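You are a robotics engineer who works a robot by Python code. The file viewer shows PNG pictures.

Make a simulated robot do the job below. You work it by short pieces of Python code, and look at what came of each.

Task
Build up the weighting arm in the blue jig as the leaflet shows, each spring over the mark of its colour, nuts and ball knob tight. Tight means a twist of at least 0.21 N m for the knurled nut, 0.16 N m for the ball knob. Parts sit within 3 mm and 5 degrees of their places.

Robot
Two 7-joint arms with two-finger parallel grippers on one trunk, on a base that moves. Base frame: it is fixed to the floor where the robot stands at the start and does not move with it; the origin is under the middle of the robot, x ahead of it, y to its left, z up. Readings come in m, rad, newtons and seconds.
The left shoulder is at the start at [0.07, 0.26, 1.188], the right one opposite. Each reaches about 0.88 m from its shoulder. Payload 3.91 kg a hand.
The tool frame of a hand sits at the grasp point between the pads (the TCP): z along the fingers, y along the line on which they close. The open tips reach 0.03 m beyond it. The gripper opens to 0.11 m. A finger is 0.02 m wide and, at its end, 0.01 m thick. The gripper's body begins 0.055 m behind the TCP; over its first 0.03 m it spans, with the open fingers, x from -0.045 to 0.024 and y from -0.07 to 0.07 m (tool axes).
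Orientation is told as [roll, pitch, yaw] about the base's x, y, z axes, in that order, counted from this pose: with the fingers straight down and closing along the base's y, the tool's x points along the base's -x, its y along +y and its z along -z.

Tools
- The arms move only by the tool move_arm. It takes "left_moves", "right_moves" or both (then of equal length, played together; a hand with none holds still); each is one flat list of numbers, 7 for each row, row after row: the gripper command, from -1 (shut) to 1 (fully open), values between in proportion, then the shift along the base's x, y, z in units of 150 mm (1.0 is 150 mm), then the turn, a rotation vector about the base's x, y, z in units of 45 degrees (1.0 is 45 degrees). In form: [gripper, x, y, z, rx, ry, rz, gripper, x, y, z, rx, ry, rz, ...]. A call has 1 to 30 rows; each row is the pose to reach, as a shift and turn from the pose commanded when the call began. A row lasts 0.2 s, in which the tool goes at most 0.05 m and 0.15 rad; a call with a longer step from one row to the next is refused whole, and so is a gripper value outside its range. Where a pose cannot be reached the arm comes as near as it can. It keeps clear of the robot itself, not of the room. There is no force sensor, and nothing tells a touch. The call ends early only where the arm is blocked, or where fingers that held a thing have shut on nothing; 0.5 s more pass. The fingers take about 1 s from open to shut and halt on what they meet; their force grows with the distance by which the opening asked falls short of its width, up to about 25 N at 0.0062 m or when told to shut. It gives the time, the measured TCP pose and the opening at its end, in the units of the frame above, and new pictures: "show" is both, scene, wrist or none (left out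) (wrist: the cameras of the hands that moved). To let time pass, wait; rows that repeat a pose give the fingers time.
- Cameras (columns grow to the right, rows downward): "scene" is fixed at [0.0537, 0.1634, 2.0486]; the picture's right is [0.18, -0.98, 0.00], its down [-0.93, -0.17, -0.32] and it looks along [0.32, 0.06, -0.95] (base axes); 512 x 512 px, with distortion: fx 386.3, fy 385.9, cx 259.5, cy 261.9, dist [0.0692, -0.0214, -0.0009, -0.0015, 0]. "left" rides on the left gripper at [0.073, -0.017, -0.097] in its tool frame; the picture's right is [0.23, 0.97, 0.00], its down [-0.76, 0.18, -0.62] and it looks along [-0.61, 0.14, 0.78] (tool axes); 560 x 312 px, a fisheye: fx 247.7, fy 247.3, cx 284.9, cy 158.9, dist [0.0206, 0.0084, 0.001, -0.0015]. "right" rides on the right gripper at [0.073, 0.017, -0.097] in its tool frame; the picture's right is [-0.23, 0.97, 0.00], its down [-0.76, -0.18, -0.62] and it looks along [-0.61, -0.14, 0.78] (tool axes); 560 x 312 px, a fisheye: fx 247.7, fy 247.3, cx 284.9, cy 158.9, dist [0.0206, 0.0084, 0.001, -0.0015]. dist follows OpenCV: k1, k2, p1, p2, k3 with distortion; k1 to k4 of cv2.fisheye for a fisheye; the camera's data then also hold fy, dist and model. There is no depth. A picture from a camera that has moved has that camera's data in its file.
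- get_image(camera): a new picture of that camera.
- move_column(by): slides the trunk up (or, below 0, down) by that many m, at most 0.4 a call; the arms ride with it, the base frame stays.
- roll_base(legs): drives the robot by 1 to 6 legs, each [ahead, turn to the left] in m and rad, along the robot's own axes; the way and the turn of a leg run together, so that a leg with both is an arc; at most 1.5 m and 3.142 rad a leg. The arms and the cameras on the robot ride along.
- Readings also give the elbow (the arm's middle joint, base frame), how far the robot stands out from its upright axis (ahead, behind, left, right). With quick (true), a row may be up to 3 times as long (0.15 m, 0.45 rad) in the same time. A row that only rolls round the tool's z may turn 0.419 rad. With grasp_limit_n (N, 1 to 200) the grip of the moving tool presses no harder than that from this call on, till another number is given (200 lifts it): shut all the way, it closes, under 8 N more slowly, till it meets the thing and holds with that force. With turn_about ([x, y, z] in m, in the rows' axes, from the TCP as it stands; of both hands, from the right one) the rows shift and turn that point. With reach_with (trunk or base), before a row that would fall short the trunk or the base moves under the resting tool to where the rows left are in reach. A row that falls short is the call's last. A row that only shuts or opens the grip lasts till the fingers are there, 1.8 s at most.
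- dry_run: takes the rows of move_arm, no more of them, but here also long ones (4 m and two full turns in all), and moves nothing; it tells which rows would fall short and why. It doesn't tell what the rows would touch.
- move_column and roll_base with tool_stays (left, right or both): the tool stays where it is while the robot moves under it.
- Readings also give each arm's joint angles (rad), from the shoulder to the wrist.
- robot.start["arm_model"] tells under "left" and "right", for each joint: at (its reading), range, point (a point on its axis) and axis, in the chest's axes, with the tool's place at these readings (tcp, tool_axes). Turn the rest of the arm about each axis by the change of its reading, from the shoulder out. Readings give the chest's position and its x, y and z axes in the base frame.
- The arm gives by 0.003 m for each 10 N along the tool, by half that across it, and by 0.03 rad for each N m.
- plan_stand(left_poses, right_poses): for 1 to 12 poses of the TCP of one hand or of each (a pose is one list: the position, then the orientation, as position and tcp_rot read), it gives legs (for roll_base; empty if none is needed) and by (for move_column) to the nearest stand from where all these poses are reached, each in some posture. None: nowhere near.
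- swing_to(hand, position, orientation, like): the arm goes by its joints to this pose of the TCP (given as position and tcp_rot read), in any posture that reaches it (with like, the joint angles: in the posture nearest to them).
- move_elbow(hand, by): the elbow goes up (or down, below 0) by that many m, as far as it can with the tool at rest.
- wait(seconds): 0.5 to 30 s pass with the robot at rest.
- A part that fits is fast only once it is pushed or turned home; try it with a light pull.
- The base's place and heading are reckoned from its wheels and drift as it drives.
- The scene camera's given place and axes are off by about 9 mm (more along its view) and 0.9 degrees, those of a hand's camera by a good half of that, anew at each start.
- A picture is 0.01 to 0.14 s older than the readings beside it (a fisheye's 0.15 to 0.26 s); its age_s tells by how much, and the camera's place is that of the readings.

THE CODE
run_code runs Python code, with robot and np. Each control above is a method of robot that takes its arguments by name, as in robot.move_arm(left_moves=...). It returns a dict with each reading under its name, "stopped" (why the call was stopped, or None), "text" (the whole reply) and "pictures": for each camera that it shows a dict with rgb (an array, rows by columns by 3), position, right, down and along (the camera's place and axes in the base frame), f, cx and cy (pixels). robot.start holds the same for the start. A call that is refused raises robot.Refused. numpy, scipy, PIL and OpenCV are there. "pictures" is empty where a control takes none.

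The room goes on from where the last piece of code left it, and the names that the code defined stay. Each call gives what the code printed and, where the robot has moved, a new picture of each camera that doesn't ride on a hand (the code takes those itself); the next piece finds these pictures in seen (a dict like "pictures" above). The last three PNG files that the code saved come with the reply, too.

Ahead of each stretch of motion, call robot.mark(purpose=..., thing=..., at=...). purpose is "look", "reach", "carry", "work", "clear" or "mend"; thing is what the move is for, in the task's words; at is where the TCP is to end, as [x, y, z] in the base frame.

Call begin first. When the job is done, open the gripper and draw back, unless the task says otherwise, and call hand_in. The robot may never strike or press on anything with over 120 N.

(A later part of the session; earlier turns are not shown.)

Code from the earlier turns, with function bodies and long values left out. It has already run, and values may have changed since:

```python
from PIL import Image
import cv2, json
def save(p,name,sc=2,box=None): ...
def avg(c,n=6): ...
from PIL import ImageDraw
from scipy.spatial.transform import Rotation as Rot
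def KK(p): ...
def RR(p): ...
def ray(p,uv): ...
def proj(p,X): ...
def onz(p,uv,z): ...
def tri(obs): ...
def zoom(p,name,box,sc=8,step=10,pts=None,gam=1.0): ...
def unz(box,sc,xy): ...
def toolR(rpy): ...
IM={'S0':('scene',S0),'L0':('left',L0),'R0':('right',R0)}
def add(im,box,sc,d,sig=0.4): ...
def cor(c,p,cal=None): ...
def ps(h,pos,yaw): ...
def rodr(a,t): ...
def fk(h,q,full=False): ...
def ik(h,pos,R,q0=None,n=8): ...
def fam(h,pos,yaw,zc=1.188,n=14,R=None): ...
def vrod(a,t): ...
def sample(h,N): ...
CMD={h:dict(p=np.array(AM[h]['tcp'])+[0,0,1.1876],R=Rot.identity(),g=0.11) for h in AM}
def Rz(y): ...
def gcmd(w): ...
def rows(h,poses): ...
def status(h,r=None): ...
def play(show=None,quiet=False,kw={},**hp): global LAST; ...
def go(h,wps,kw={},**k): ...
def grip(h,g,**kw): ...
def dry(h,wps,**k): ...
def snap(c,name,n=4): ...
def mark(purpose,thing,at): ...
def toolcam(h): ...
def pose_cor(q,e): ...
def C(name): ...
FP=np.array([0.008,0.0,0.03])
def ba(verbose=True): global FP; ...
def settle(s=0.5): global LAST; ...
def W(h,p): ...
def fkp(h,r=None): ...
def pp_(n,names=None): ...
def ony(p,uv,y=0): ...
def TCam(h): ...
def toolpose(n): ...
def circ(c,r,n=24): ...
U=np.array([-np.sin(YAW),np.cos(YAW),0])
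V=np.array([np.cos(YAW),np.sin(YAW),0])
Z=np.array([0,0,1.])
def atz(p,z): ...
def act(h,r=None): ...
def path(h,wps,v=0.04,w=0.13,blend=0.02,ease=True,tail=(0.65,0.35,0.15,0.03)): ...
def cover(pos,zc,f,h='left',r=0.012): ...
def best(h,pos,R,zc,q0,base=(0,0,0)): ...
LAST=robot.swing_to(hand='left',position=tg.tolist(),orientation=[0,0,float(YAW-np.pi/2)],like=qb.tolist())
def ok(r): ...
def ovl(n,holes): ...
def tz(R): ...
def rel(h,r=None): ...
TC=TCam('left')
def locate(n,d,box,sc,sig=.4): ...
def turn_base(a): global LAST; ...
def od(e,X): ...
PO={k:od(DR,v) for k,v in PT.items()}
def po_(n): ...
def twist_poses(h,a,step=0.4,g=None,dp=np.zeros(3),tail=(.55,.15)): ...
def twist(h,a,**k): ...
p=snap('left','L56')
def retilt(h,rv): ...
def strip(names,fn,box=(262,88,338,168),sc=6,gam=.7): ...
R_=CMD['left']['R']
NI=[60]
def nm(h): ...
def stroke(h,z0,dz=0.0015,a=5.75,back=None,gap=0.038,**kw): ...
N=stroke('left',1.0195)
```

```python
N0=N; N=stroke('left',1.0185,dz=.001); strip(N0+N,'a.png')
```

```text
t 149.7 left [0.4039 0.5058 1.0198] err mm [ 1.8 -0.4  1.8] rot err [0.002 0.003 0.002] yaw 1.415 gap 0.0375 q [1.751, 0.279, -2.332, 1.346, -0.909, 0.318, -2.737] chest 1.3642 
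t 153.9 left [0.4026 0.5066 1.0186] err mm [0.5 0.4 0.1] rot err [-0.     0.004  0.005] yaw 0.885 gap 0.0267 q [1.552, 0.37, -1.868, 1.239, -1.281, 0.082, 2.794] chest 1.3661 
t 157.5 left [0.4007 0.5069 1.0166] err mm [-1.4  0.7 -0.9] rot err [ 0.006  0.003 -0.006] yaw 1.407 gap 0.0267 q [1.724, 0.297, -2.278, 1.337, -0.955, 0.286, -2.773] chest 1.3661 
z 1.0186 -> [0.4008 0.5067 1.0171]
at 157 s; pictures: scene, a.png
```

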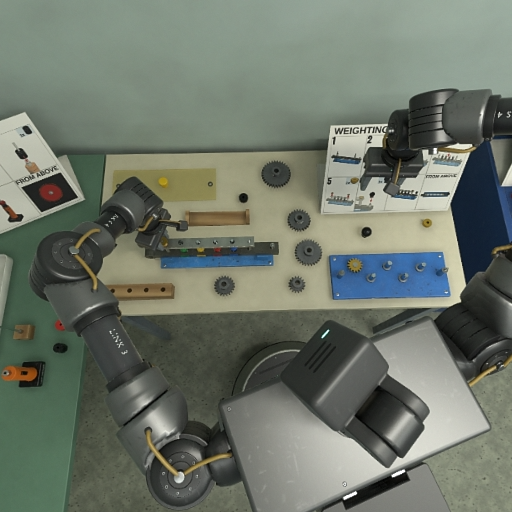

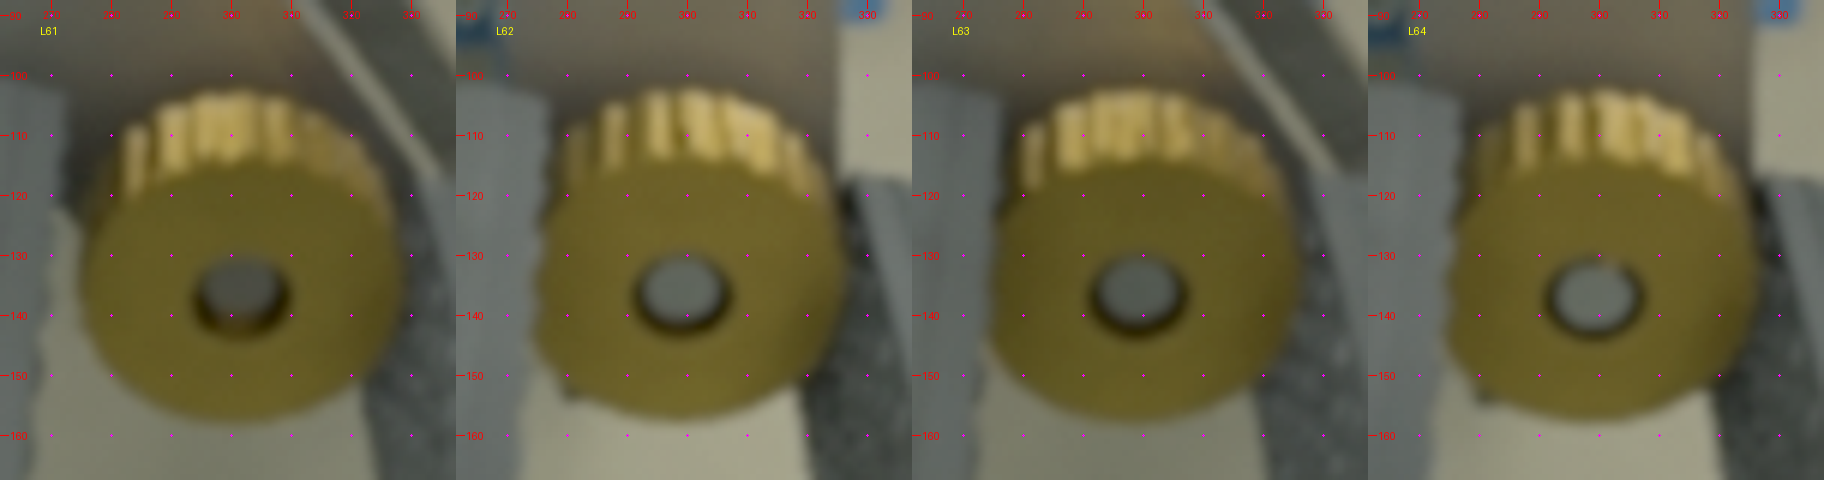

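```python
N0=N; N=stroke('left',1.018,dz=.001,a=5.62,back=5.75); strip(N0+N,'a.png')
```

```text
t 158.3 left [0.4038 0.5046 1.0185] err mm [ 1.7 -1.6  1. ] rot err [0.002 0.002 0.001] yaw 1.414 gap 0.0378 q [1.724, 0.293, -2.276, 1.332, -0.956, 0.288, -2.766] chest 1.3662 
t 162.3 left [0.4014 0.5068 1.02  ] err mm [-0.7  0.6  2. ] rot err [ 0.005 -0.     0.005] yaw 0.885 gap 0.0263 q [1.532, 0.372, -1.834, 1.234, -1.3, 0.052, 2.784] chest 1.3693 
t 166.1 left [0.402  0.5075 1.0168] err mm [-0.1  1.3 -0.2] rot err [ 0.002  0.004 -0.003] yaw 1.540 gap 0.0269 q [1.724, 0.295, -2.285, 1.332, -0.949, 0.291, -2.639] chest 1.3662 
z 1.0195 -> [0.4016 0.5077 1.0169]
at 166 s; pictures: scene, a.png
```

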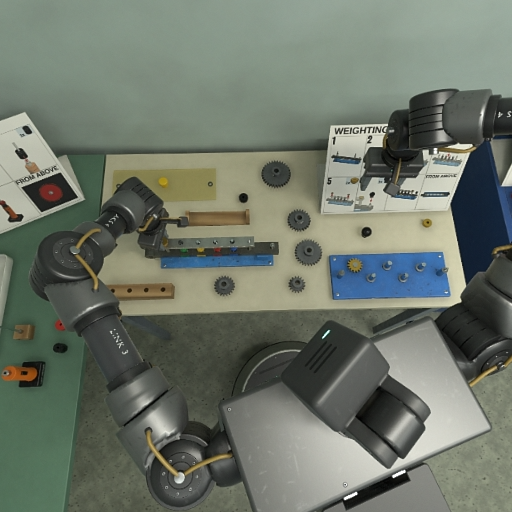

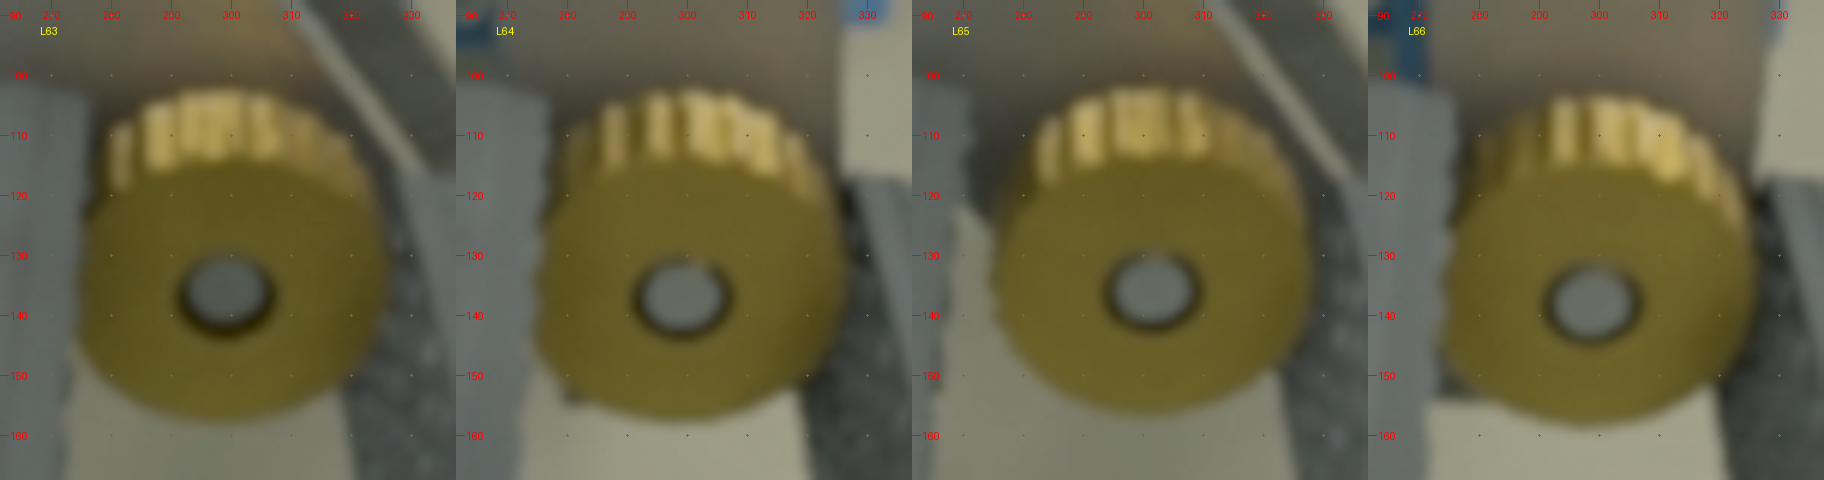

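```python
settle(); status('left'); snap('left','L67',8)
strip(['L66','L67'],'a.png',box=(245,75,345,168),sc=9)
def unroll(n,h,cuv,dz,r=0.0135,zs=np.linspace(.002,.009,8)):
    tc=TCam(h); c=onz(tc,cuv,dz); a=np.radians(np.arange(-80,50,.5)); g=IM[n][1]['rgb'][...,:2].astype(np.float32).mean(2); o=[]
    for z in zs:
        uv=proj(tc,c+np.c_[r*np.cos(a),r*np.sin(a),0*a+z]).astype(np.float32); o.append(cv2.remap(g,uv[None,:,0],uv[None,:,1],cv2.INTER_CUBIC)[0])
    return np.array(o)
def nutfit(n,c0=(299,137)):
    a=IM[n][1]['rgb'].astype(np.float32); k=8; x0,y0=int(c0[0])-14,int(c0[1])-14
    b=cv2.resize(a[y0:y0+28,x0:x0+28],None,fx=k,fy=k,interpolation=cv2.INTER_CUBIC)
    yl=b[...,0]-b[...,2]; yy,xx=np.mgrid[:28*k,:28*k]; m=np.hypot(xx-14*k,yy-14*k)<12.5*k
    hole=(yl<0.55*np.median(yl))&m; bl=b[...,2]; stud=(bl>(np.percentile(bl[hole],75)+np.median(bl))/2)&m
    f=lambda q:np.array([xx[q].mean()+.5,yy[q].mean()+.5])/k-.5+[x0,y0]
    return f(hole),f(stud)-f(hole)
for n in ['L53','L54','L57','L58','L61','L62','L63','L64','L65','L66','L67']: print(n,np.round(nutfit(n),2).tolist())
```

```text
t 166.6 left [0.402  0.5075 1.0168] err mm [-0.1  1.3 -0.2] rot err [ 0.002  0.006 -0.004] yaw 1.539 gap 0.0269 q [1.724, 0.293, -2.285, 1.332, -0.949, 0.291, -2.641] chest 1.3662 
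L53 [[300.65, 131.87], [-1.03, -2.0]]
L54 [[299.33, 136.26], [-0.87, -2.96]]
L57 [[299.71, 133.85], [-0.38, -2.44]]
L58 [[299.69, 135.55], [-0.53, -1.77]]
L61 [[301.9, 136.29], [-0.26, -1.62]]
L62 [[299.28, 136.59], [-0.09, -1.03]]
L63 [[299.22, 136.67], [0.07, -1.05]]
L64 [[299.18, 137.34], [0.13, -0.48]]
L65 [[301.65, 136.13], [0.03, -0.36]]
L66 [[298.91, 138.22], [0.08, -0.21]]
L67 [[298.98, 138.03], [0.02, -0.08]]
at 167 s; pictures: scene, a.png
```

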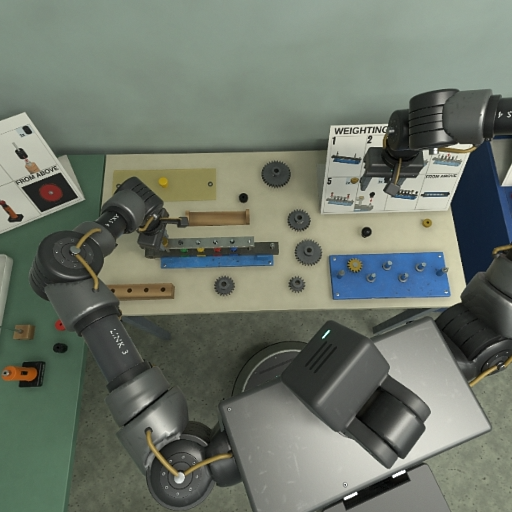

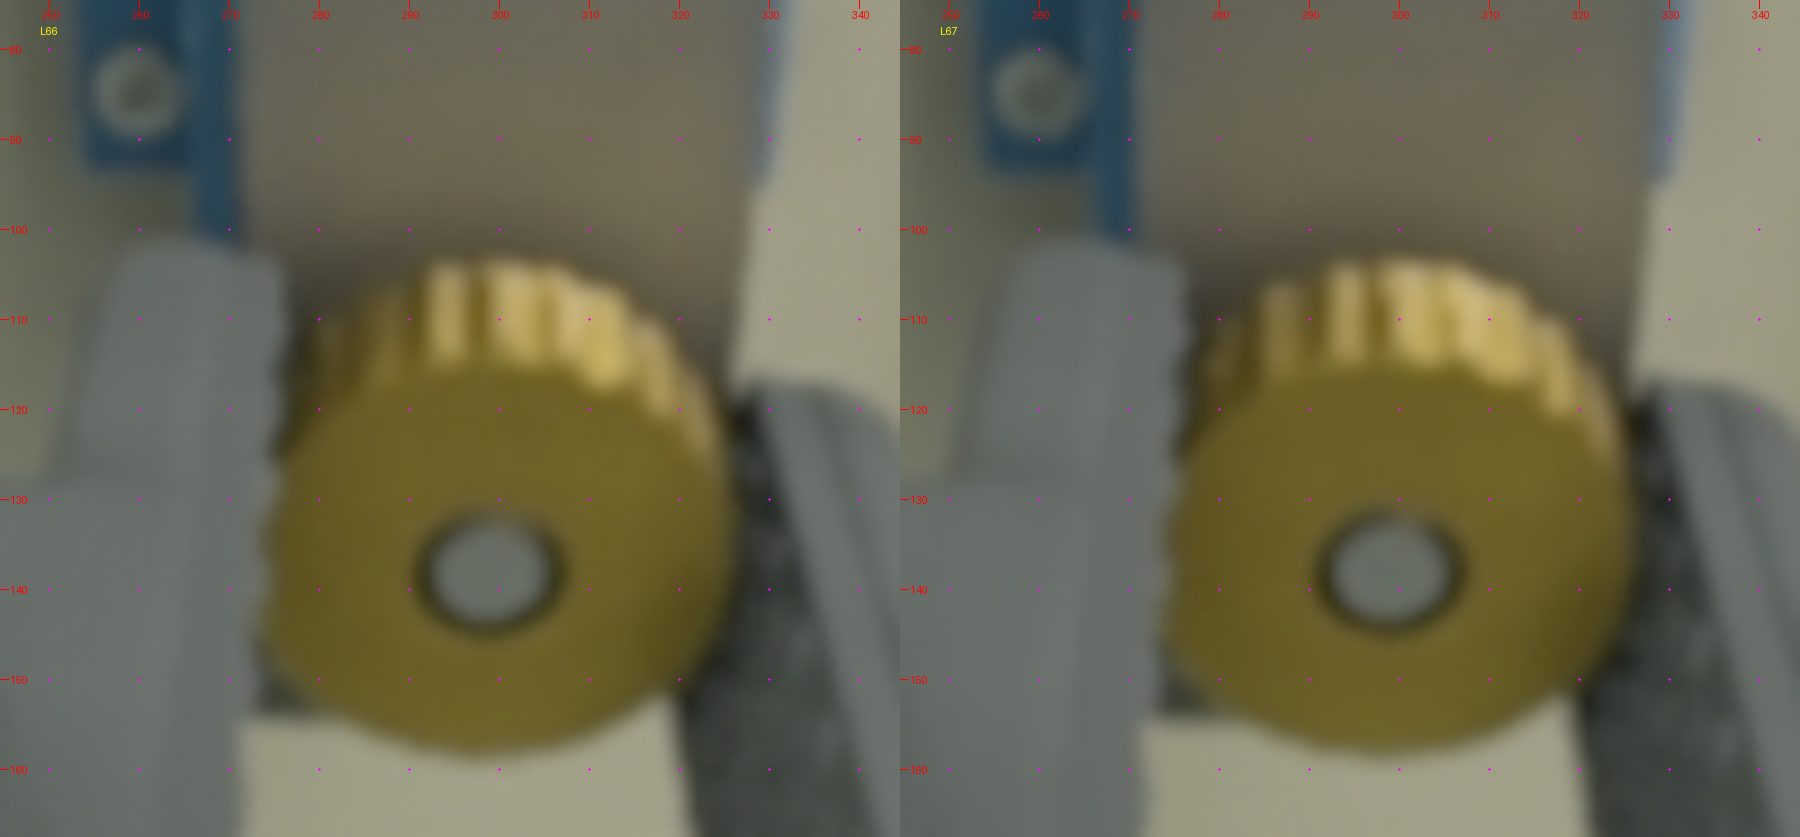

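```python
def nudge(h,a=0.13):
    c=CMD[h]; play(**{h:[(c['p'],Rz(-a*f)*c['R'],c['g']) for f in (.5,.97,1)]}); n=nm(h); snap(h,n,6); return n
NI[0]=67
n=nudge('left'); strip(['L67',n],'a.png',box=(245,75,345,168),sc=9)
```

```text
t 167.4 left [0.4021 0.5078 1.0169] err mm [-0.   1.6 -0.1] rot err [ 0.003  0.001 -0.004] yaw 1.409 gap 0.0265 q [1.735, 0.288, -2.311, 1.339, -0.923, 0.302, -2.756] chest 1.3662
at 167 s; pictures: scene, a.png
```

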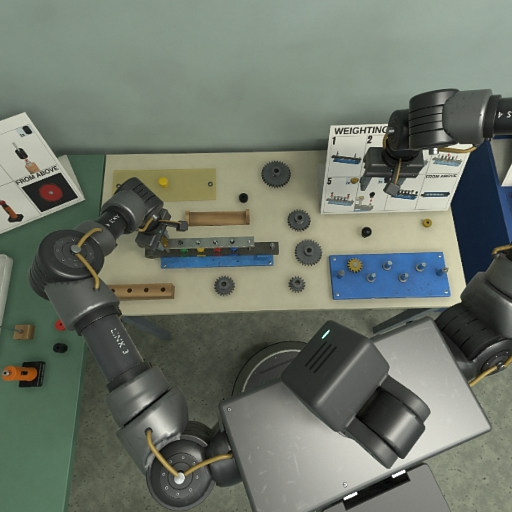

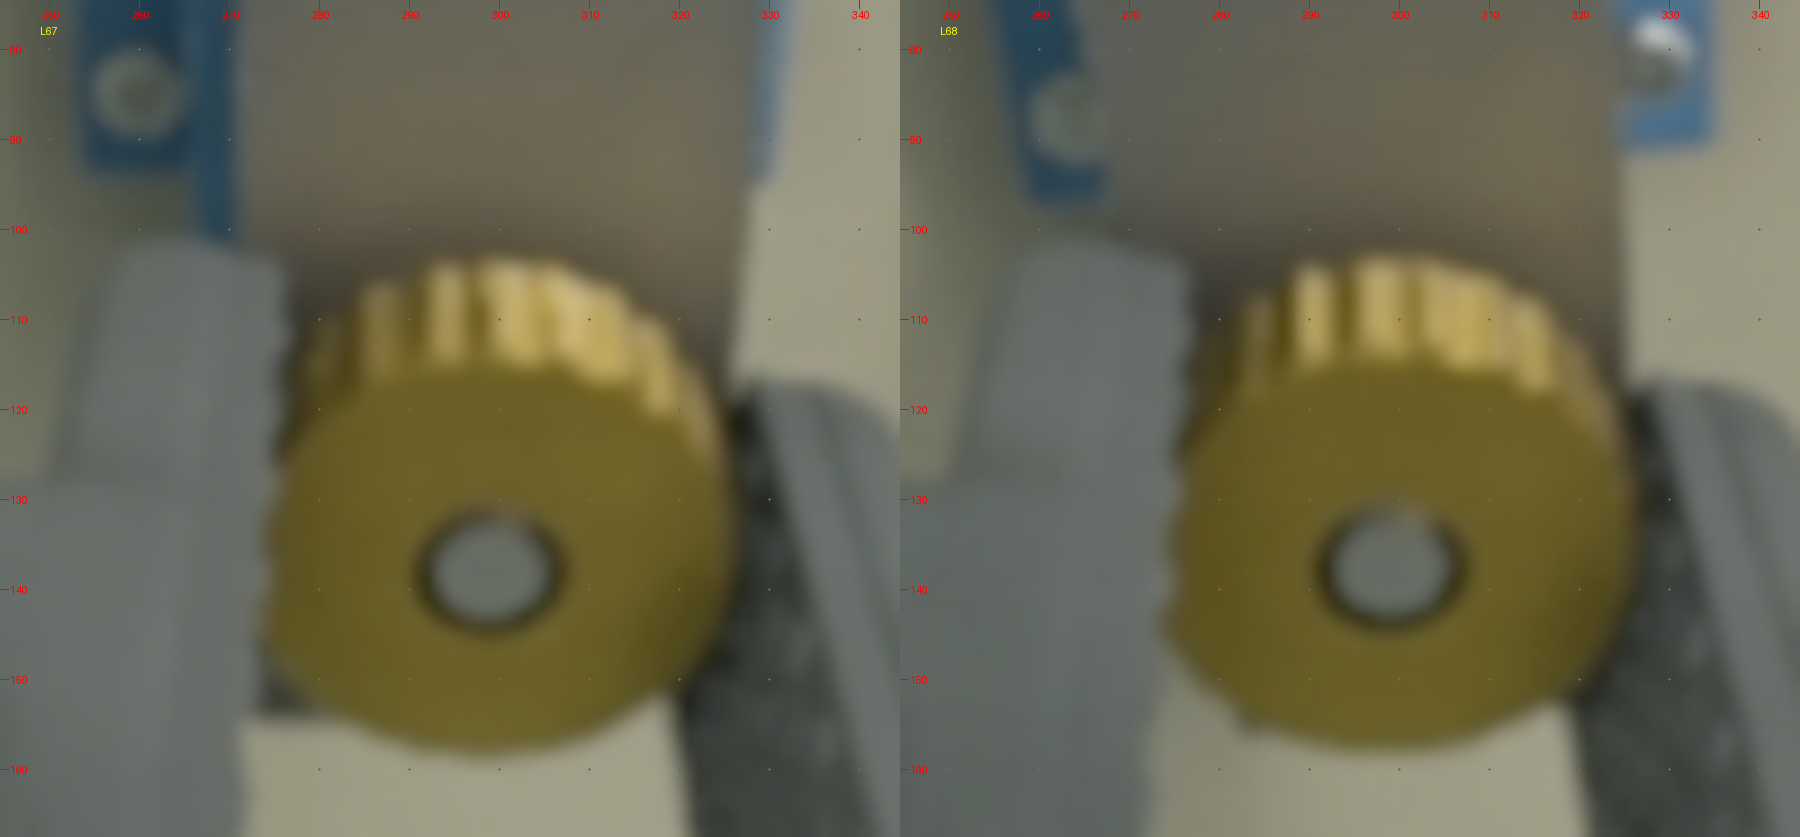

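```python
c=CMD['left']['p'].copy()
mark('clear','first knurled nut',atz(c,1.075))
grip('left',0.044); snap('left','L69')
go('left',[(atz(c,1.075),None,0.06)],v=.035,tail=(.5,.1,.01)); snap('left','L70')
zoom(IM['L70'][1],'b.png',(230,0,370,140),8,10,gam=.7,pts=proj(C('L70'),np.r_[circ(atz(PO['sL'],.999),.0135),circ(PO['barG'],.0065)]))
tg=atz(PO['n2'],0.8925)
mark('reach','second knurled nut',tg)
wr=[(atz(tg,1.0),Rz(0.08),0.048),(atz(tg,0.934),None,None)]
wl=[(atz(c,1.16)+U*0.07-V*0.05,None,0.08)]
if ok(dry('right',wr+[(tg,None,None),(atz(tg,.98),None,None),(atz(PO['sR'],1.06),None,None),(atz(PO['sR'],1.016),None,None)],v=.05,ease=False)) and ok(dry('left',wl)):
    play(right=path('right',wr,v=.046),left=path('left',wl,v=.03)); print(act('right'))
    p=snap('right','R71'); zoom(p,'a.png',(180,20,380,180),8,20,gam=.8,pts=po_('R71'))
```

```text
t 168.3 left [0.4033 0.5076 1.017 ] err mm [ 1.2  1.4 -0. ] rot err [ 0.003  0.001 -0.004] yaw 1.409 gap 0.0433 q [1.735, 0.286, -2.311, 1.339, -0.923, 0.302, -2.756] chest 1.3662 
t 169.6 left [0.4008 0.5058 1.0748] err mm [-1.3 -0.4 -0.2] rot err [ 0.003  0.001 -0.004] yaw 1.409 gap 0.0597 q [1.847, 0.309, -2.285, 1.407, -0.99, 0.356, -2.74] chest 1.3658 
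right hand would fall short: row 1, 2, 3, 4, 5, 6, 7, 8, 9, 10, 11, 12, 13, 14, 15, 16, 17 (row 1: joint 3, 7 at its end (1 is at the shoulder); short by 0.044 m and 0.0 rad; another posture of the arm reaches the last pose; with reach_with the robot looks for a place from which the rows are in reach)
at 170 s; pictures: scene, b.png
```

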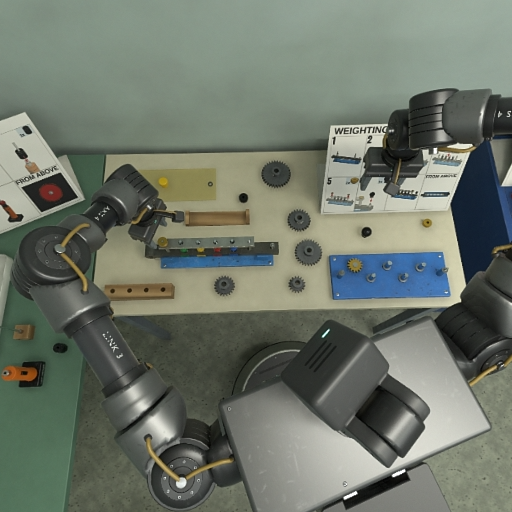

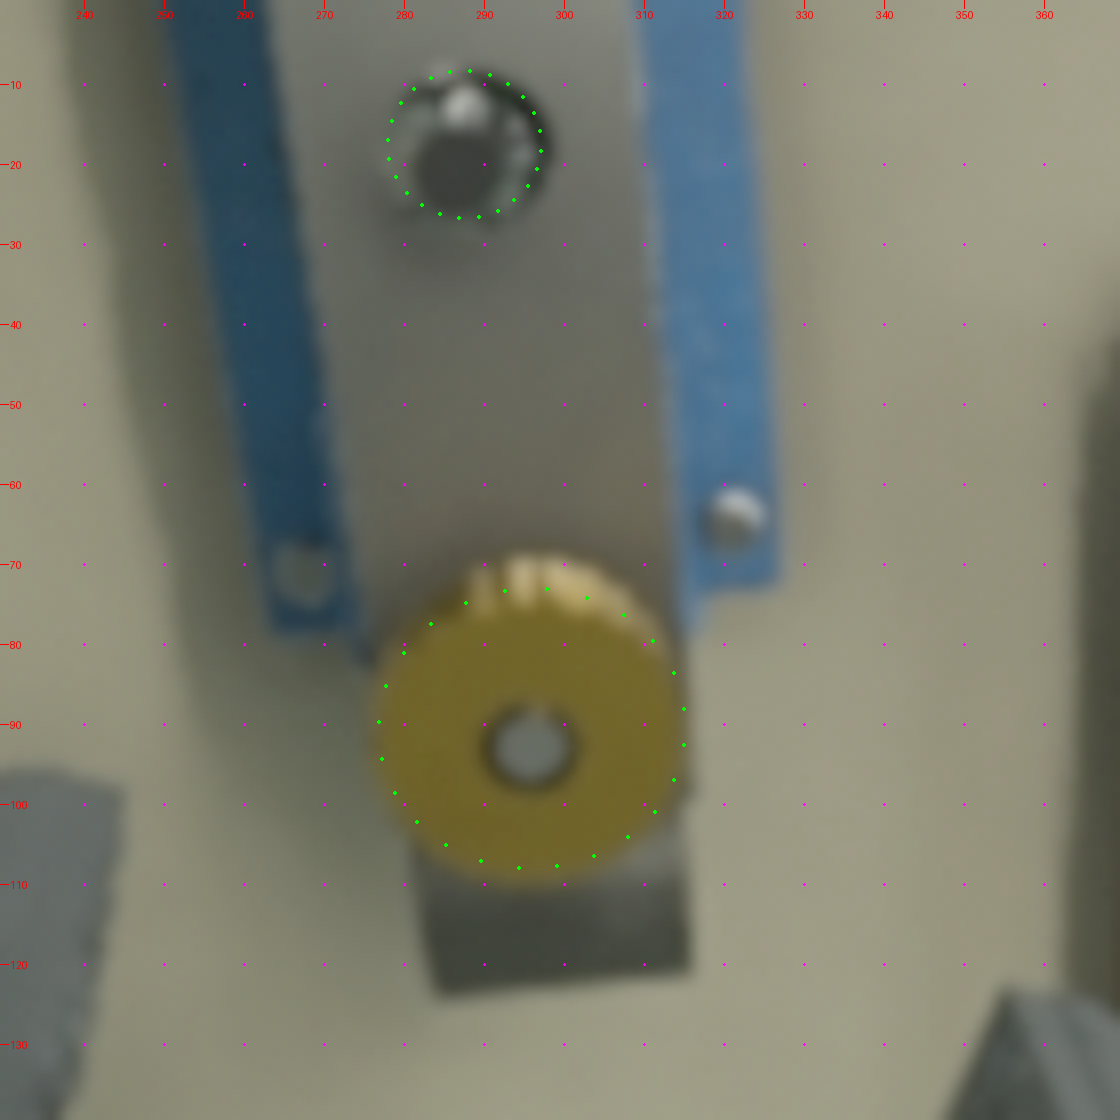

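```python
print('leaflet edge',[(V@(onz(C('R50'),unz((100,0),4,v),.86)-PO['n2'])).round(3) for v in [(228,478),(380,420),(945,260)]])
cr=CMD['right']['p']
wr=[((cr+atz(tg,1.0))/2,Rz(-0.62),0.052),(atz(tg,1.0),Rz(-1.05),0.044),(atz(tg,0.934),None,None)]
if ok(dry('right',wr+[(tg,None,None),(atz(tg,.98),None,None),(atz(PO['sR'],1.06),Rz(.3),None),(atz(PO['sR'],1.016),None,None)],v=.05,w=.2,ease=False)) and ok(dry('left',wl)):
    play(right=path('right',wr,v=.046,w=.145),left=path('left',wl,v=.03)); print(act('right'))
    p=snap('right','R71'); zoom(p,'a.png',(180,20,380,180),8,20,gam=.8,pts=po_('R71'))
```

```text
leaflet edge [np.float64(0.048), np.float64(0.047), np.float64(0.049)]
every row is in reach
every row is in reach
t 173.1 right [ 0.6479 -0.2944  0.9338] err mm [-0.1  0.6 -0.2] rot err [ 0.001 -0.003  0.001] yaw -1.049 gap 0.0439 q [1.567, 1.237, -2.241, 1.541, -0.894, 0.016, -2.808] chest 1.3656 
t 173.1 left [0.3396 0.5671 1.158 ] err mm [ 0.4  2.2 -2. ] rot err [ 0.004  0.003 -0.004] yaw 1.409 gap 0.0806 q [2.054, 0.497, -2.323, 1.548, -1.077, 0.431, -2.854] chest 1.3656 
[ 0.648  -0.2953  0.9338]
at 173 s; pictures: scene, a.png
```

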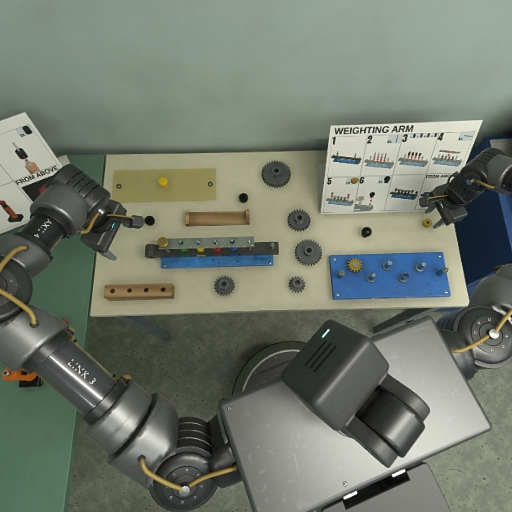

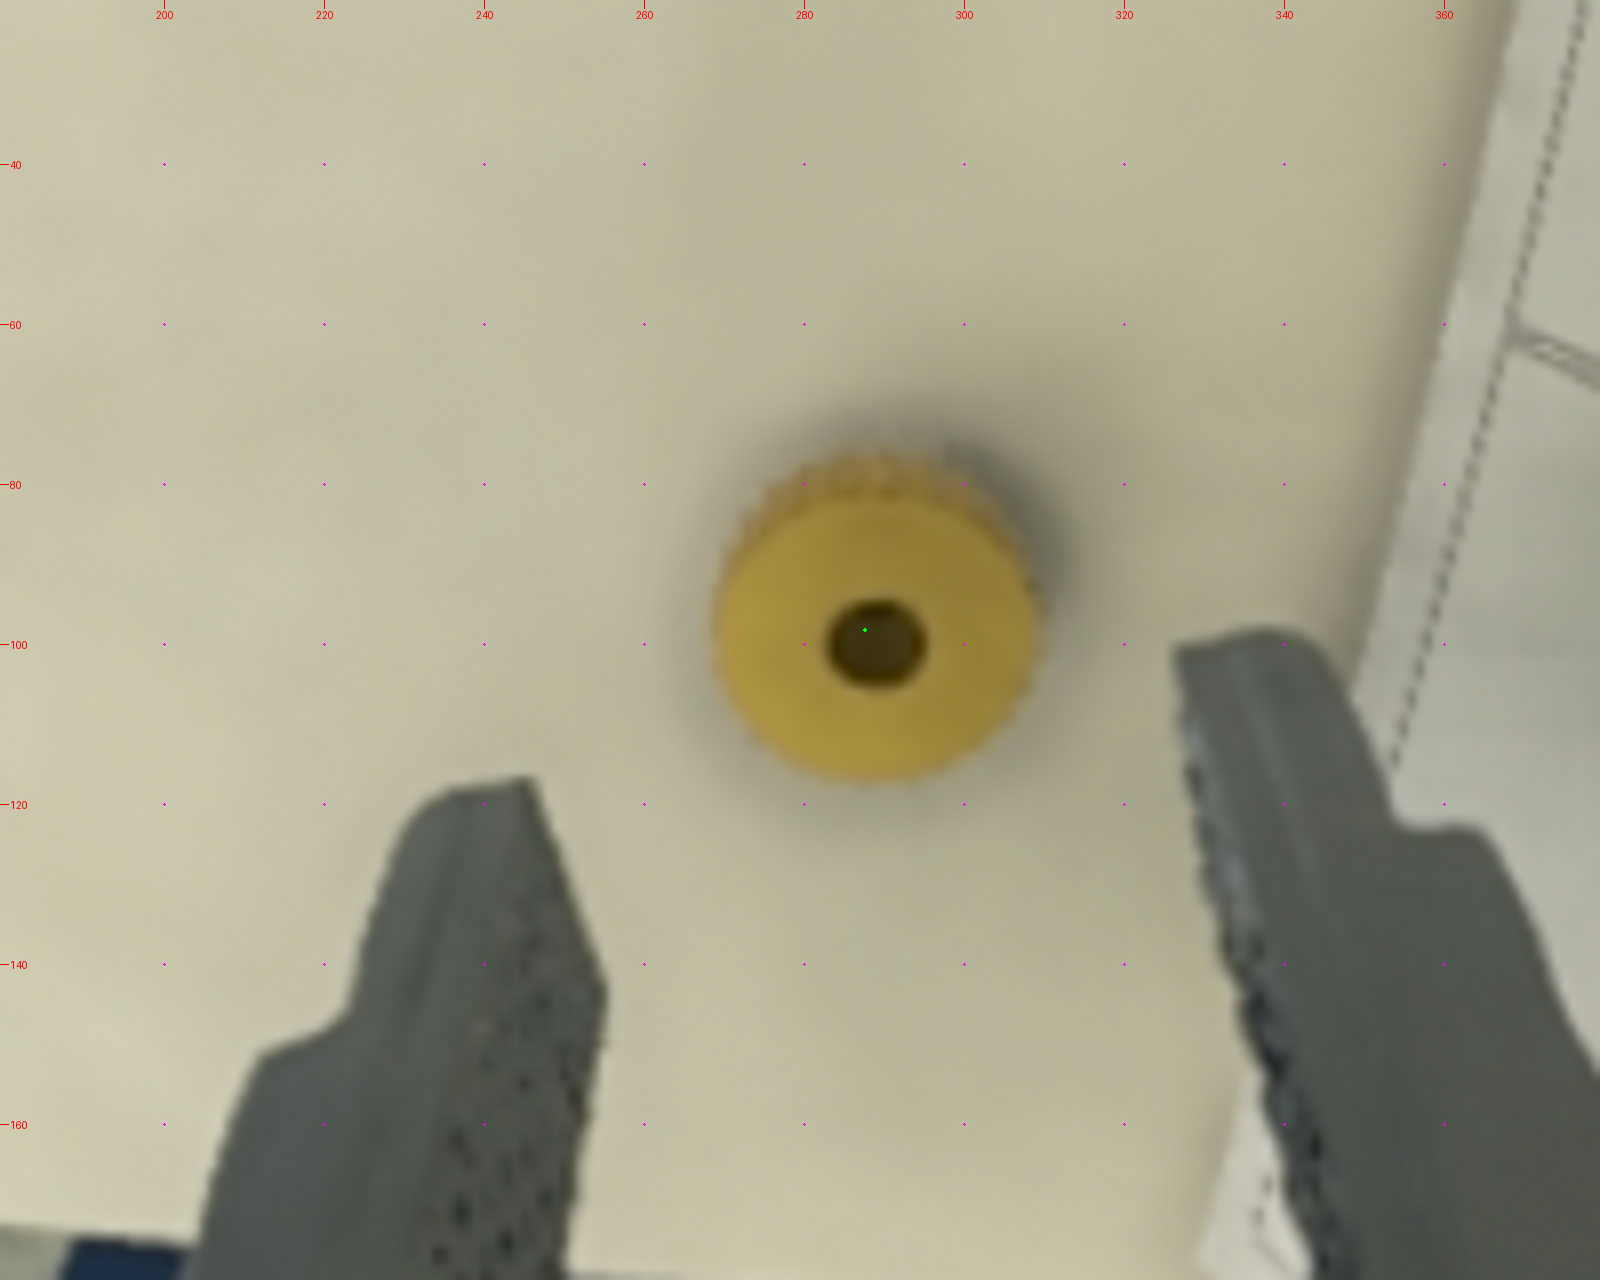

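```python
TR=TCam('right')
print([(proj(TR,[sx*FP[0],sy*(.022+FP[1]),FP[2]])-unz((180,20),8,v)).round(1) for sx,sy,v in [(1,-1,(532,775)),(-1,-1,(609,990)),(1,1,(1171,648))]])
d=onz(rel('right'),unz((180,20),8,(877,644)),0.874-0.9338); print(d)
c=CMD['right']['p']+atz(d,0)
go('right',[(atz(c,0.8932),None,0.041)],v=.02,tail=(.6,.25,.05)); grip('right',0.0); print(act('right'))
p=snap('right','R72'); za=act('right')[2]
zoom(p,'a.png',(220,60,380,190),8,20,gam=.8,pts=proj(TR,np.r_[circ((0,0,za-.874),.0135),circ((0,0,za-.874),.004)]))
```

```text
[array([-0. ,  0.1]), array([-0.2, -0.5]), array([ 0.5, -0.2])]
[ 0.0005  0.0003 -0.0598]
t 174.3 right [ 0.6483 -0.2949  0.893 ] err mm [-0.2 -0.2 -0.2] rot err [ 0.001 -0.003  0.001] yaw -1.049 gap 0.0411 q [1.44, 1.176, -2.243, 1.45, -0.775, 0.035, -2.812] chest 1.3656 
t 174.9 right [ 0.6485 -0.2949  0.8927] err mm [ 0.  -0.2 -0.5] rot err [ 0.001 -0.003  0.001] yaw -1.049 gap 0.0272 q [1.438, 1.176, -2.243, 1.449, -0.773, 0.035, -2.812] chest 1.3656 
[ 0.6488 -0.2962  0.8923]
at 175 s; pictures: scene, a.png
```

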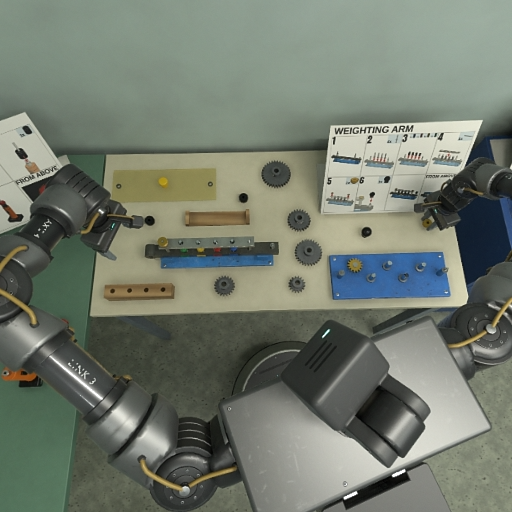

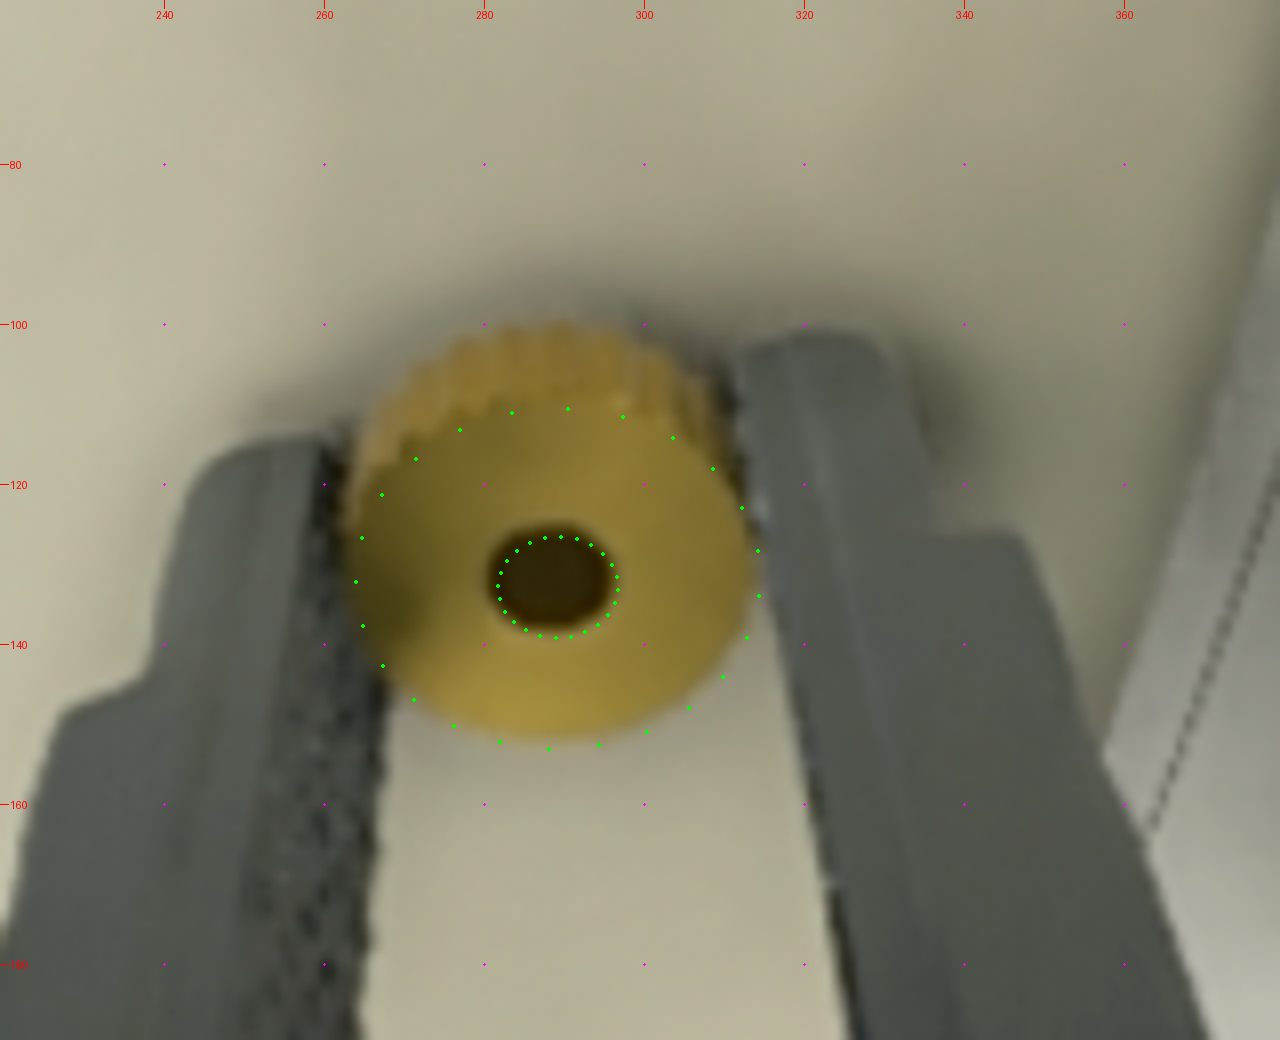

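```python
ihR=onz(TR,unz((220,60),8,(552,577)),za-.874); print(ihR)
c=CMD['right']['p'].copy(); R1=Rz(0.3)
tg=atz(PO['sR']-toolR([0,0,.3])@ihR,1.062)
mark('carry','second knurled nut',atz(tg,1.024))
wr=[(atz(c,0.96),None,None),(atz(c*.6+tg*.4,1.03),Rz(-0.62),None),(atz(tg,1.075)-U*0.04,Rz(0.24),None),(tg,R1,None)]
if ok(dry('right',wr+[(atz(tg,1.016),None,None)],v=.048,w=.145)):
    go('right',wr,v=.048,w=.145); print(act('right')); print([l for l in LAST['text'].split('\n') if 'allow' in l])
    p=snap('right','R73'); za=act('right')[2]; o=toolR([0,0,.3])@ihR
    zoom(p,'a.png',(200,30,400,180),8,20,gam=.8,pts=proj(rel('right'),np.r_[circ(atz(o,.9995-za),.004),circ(atz(o,.9845-za),.0045)]))
    zoom(p,'b.png',(0,0,560,312),3,50,gam=.8,pts=po_('R73'))
```

```text
[ 0.001  -0.0002  0.0183]
every row is in reach
t 178.8 right [0.4522 0.2614 1.06  ] err mm [ 1.4 -0.3 -2. ] rot err [ 0.003 -0.001 -0.005] yaw 0.295 gap 0.0272 q [1.716, -0.026, -1.976, 1.468, -1.173, 0.183, -2.962] chest 1.3656 
[0.4524 0.2604 1.0601]
["right joints allow a turn about the tool's z of: [5.934, -0.349]"]
at 179 s; pictures: scene, a.png, b.png
```

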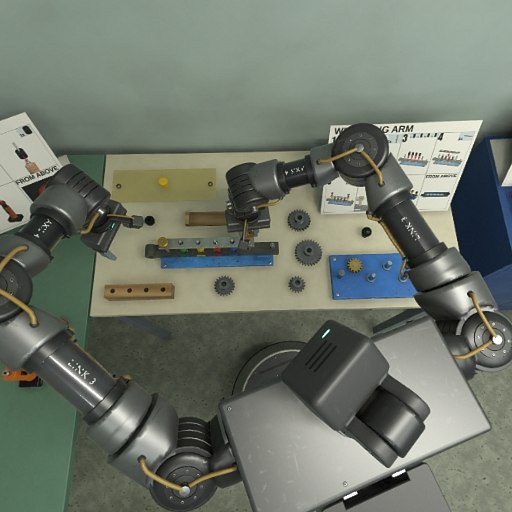

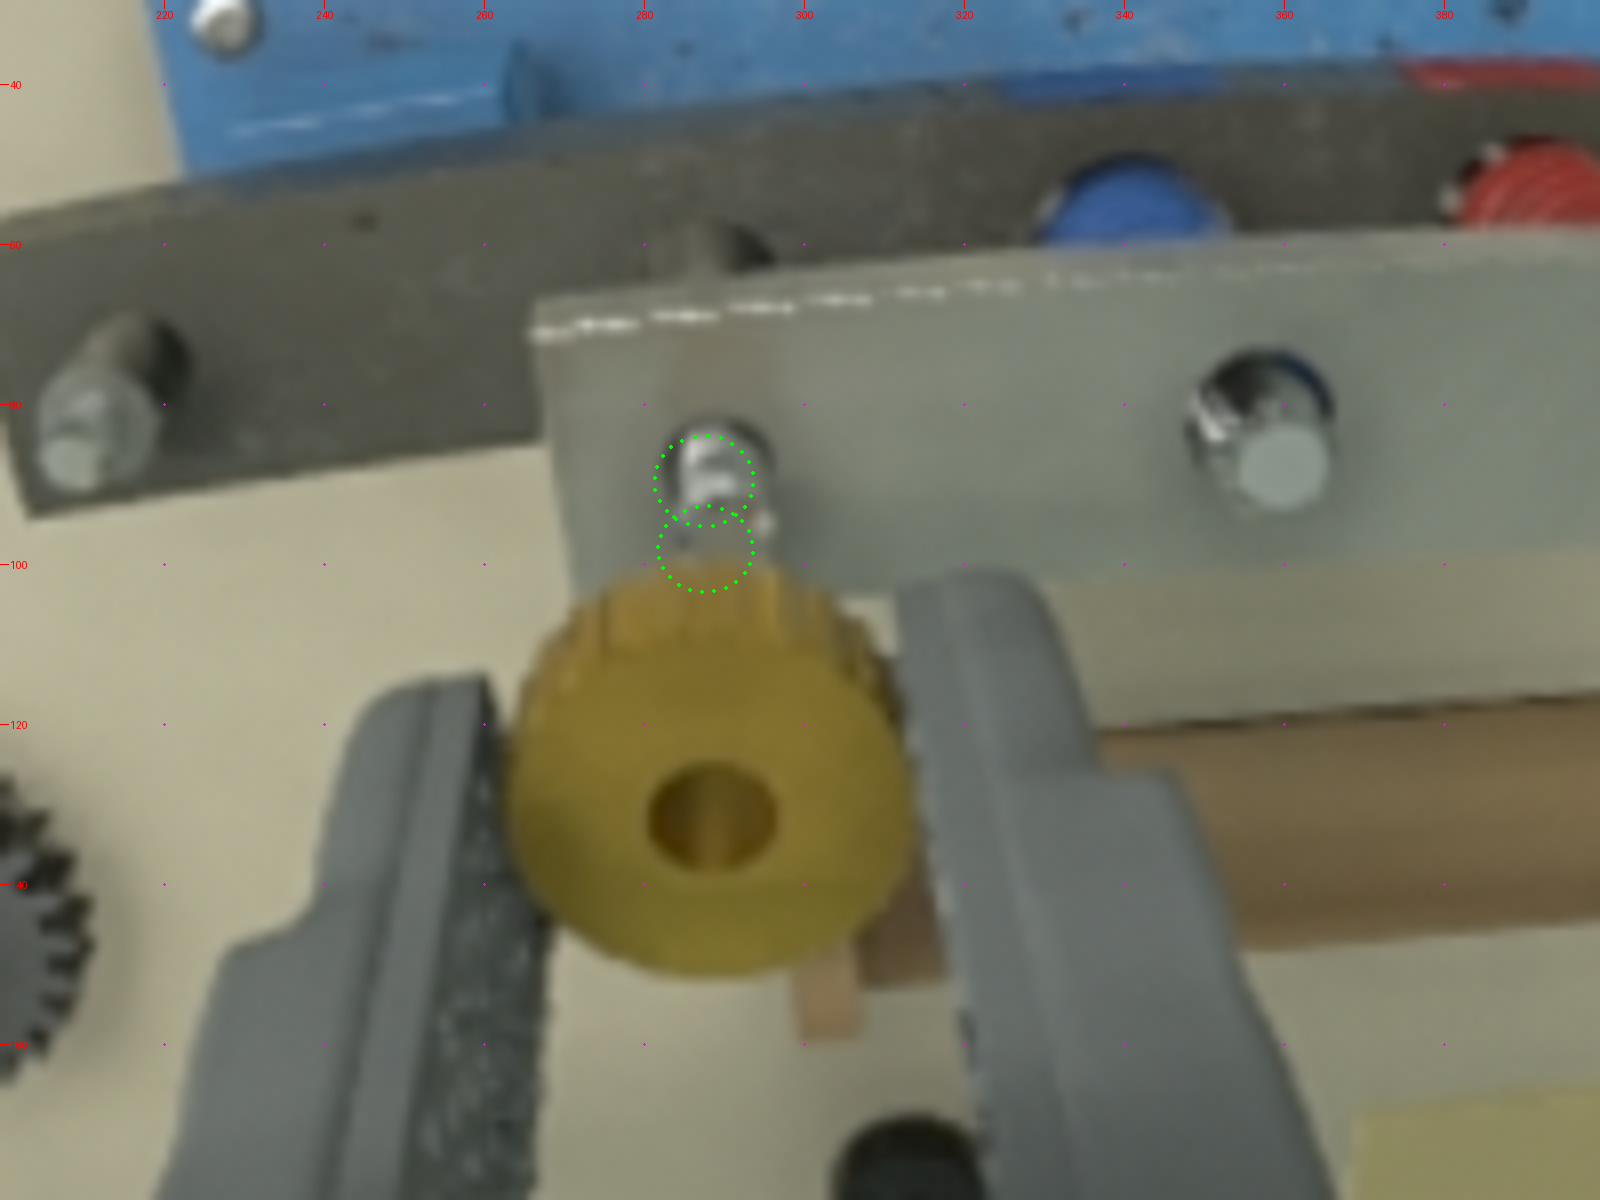

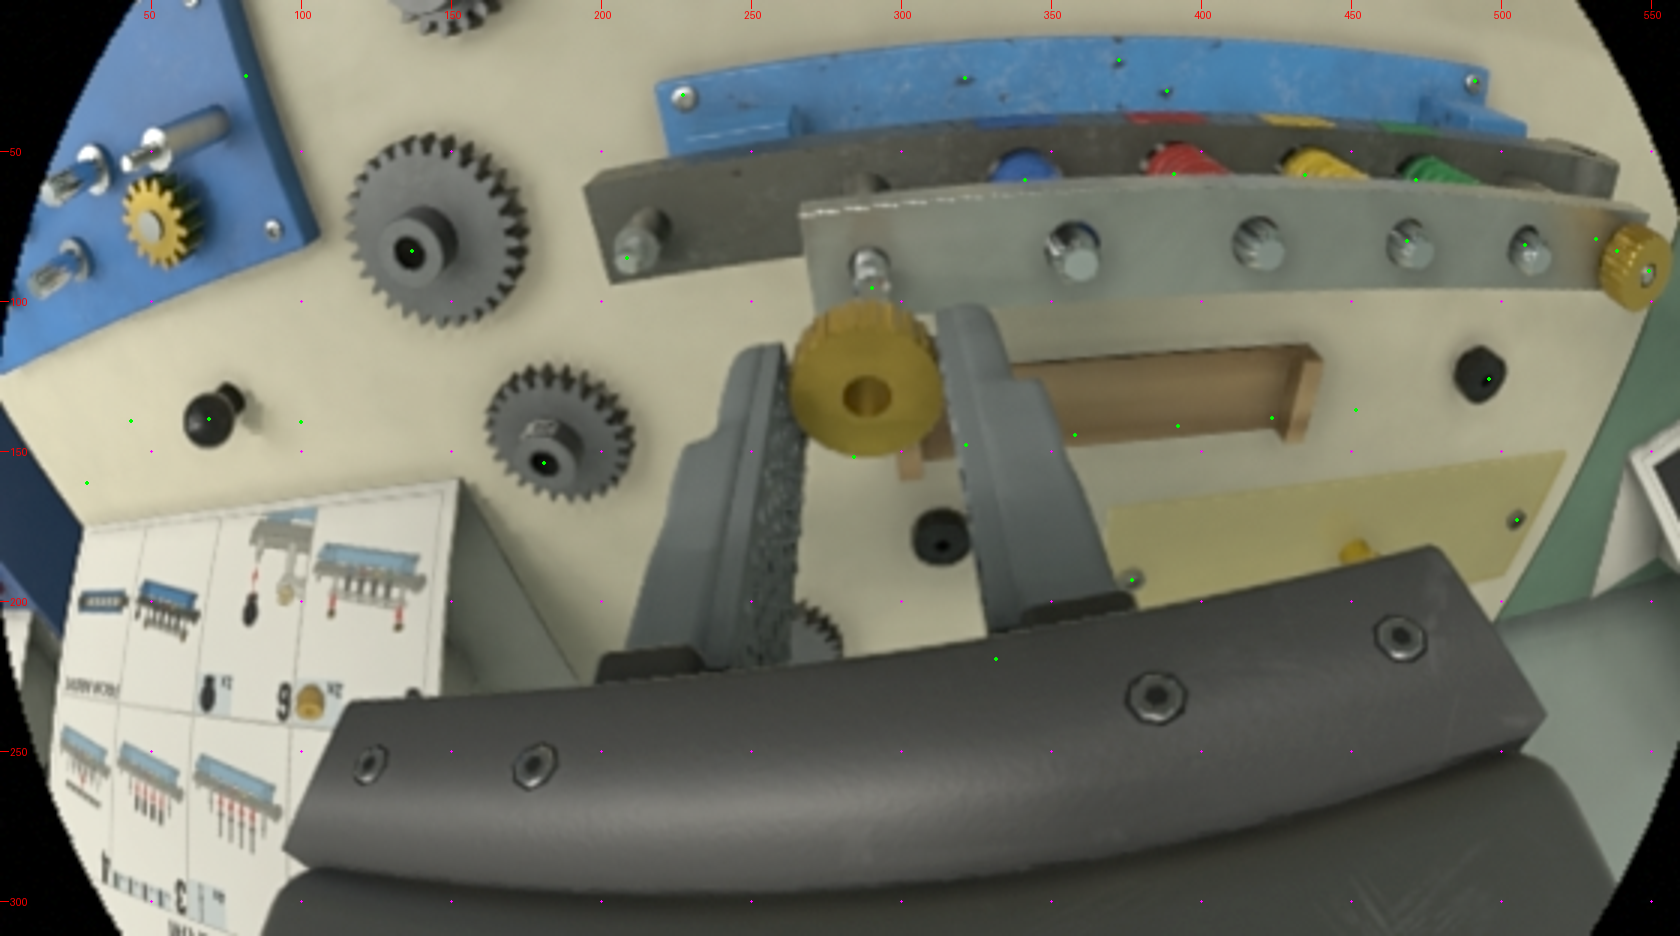

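```python
d=onz(rel('right'),unz((200,30),8,(724,543)),.9995-za)-o; print(d)
zoom(p,'b.png',(490,55,560,115),14,10,gam=.8,pts=proj(C('R73'),np.r_[circ(atz(PO['sL'],.9845),.0135),circ(atz(PO['sL'],.999),.0135)]))
c=CMD['right']['p']+atz(d,0)*0.6
go('right',[(c-Z*.012,None,None),(atz(c,1.0222),None,None)],v=.01,blend=.002,tail=(.6,.3,.1,.01)); print(act('right'))
p=snap('right','R74'); zoom(p,'a.png',(200,30,400,180),7,20,gam=.8,pts=po_('R74'))
```

```text
[-0.0007  0.0015 -0.0423]
t 180.5 right [0.4525 0.2616 1.0237] err mm [ 2.1 -1.   1.5] rot err [-0.001 -0.004 -0.003] yaw 0.297 gap 0.0272 q [1.649, -0.049, -2.018, 1.417, -1.136, 0.143, -2.985] chest 1.3646 
[0.4516 0.2613 1.0227]
at 181 s; pictures: scene, b.png, a.png
```

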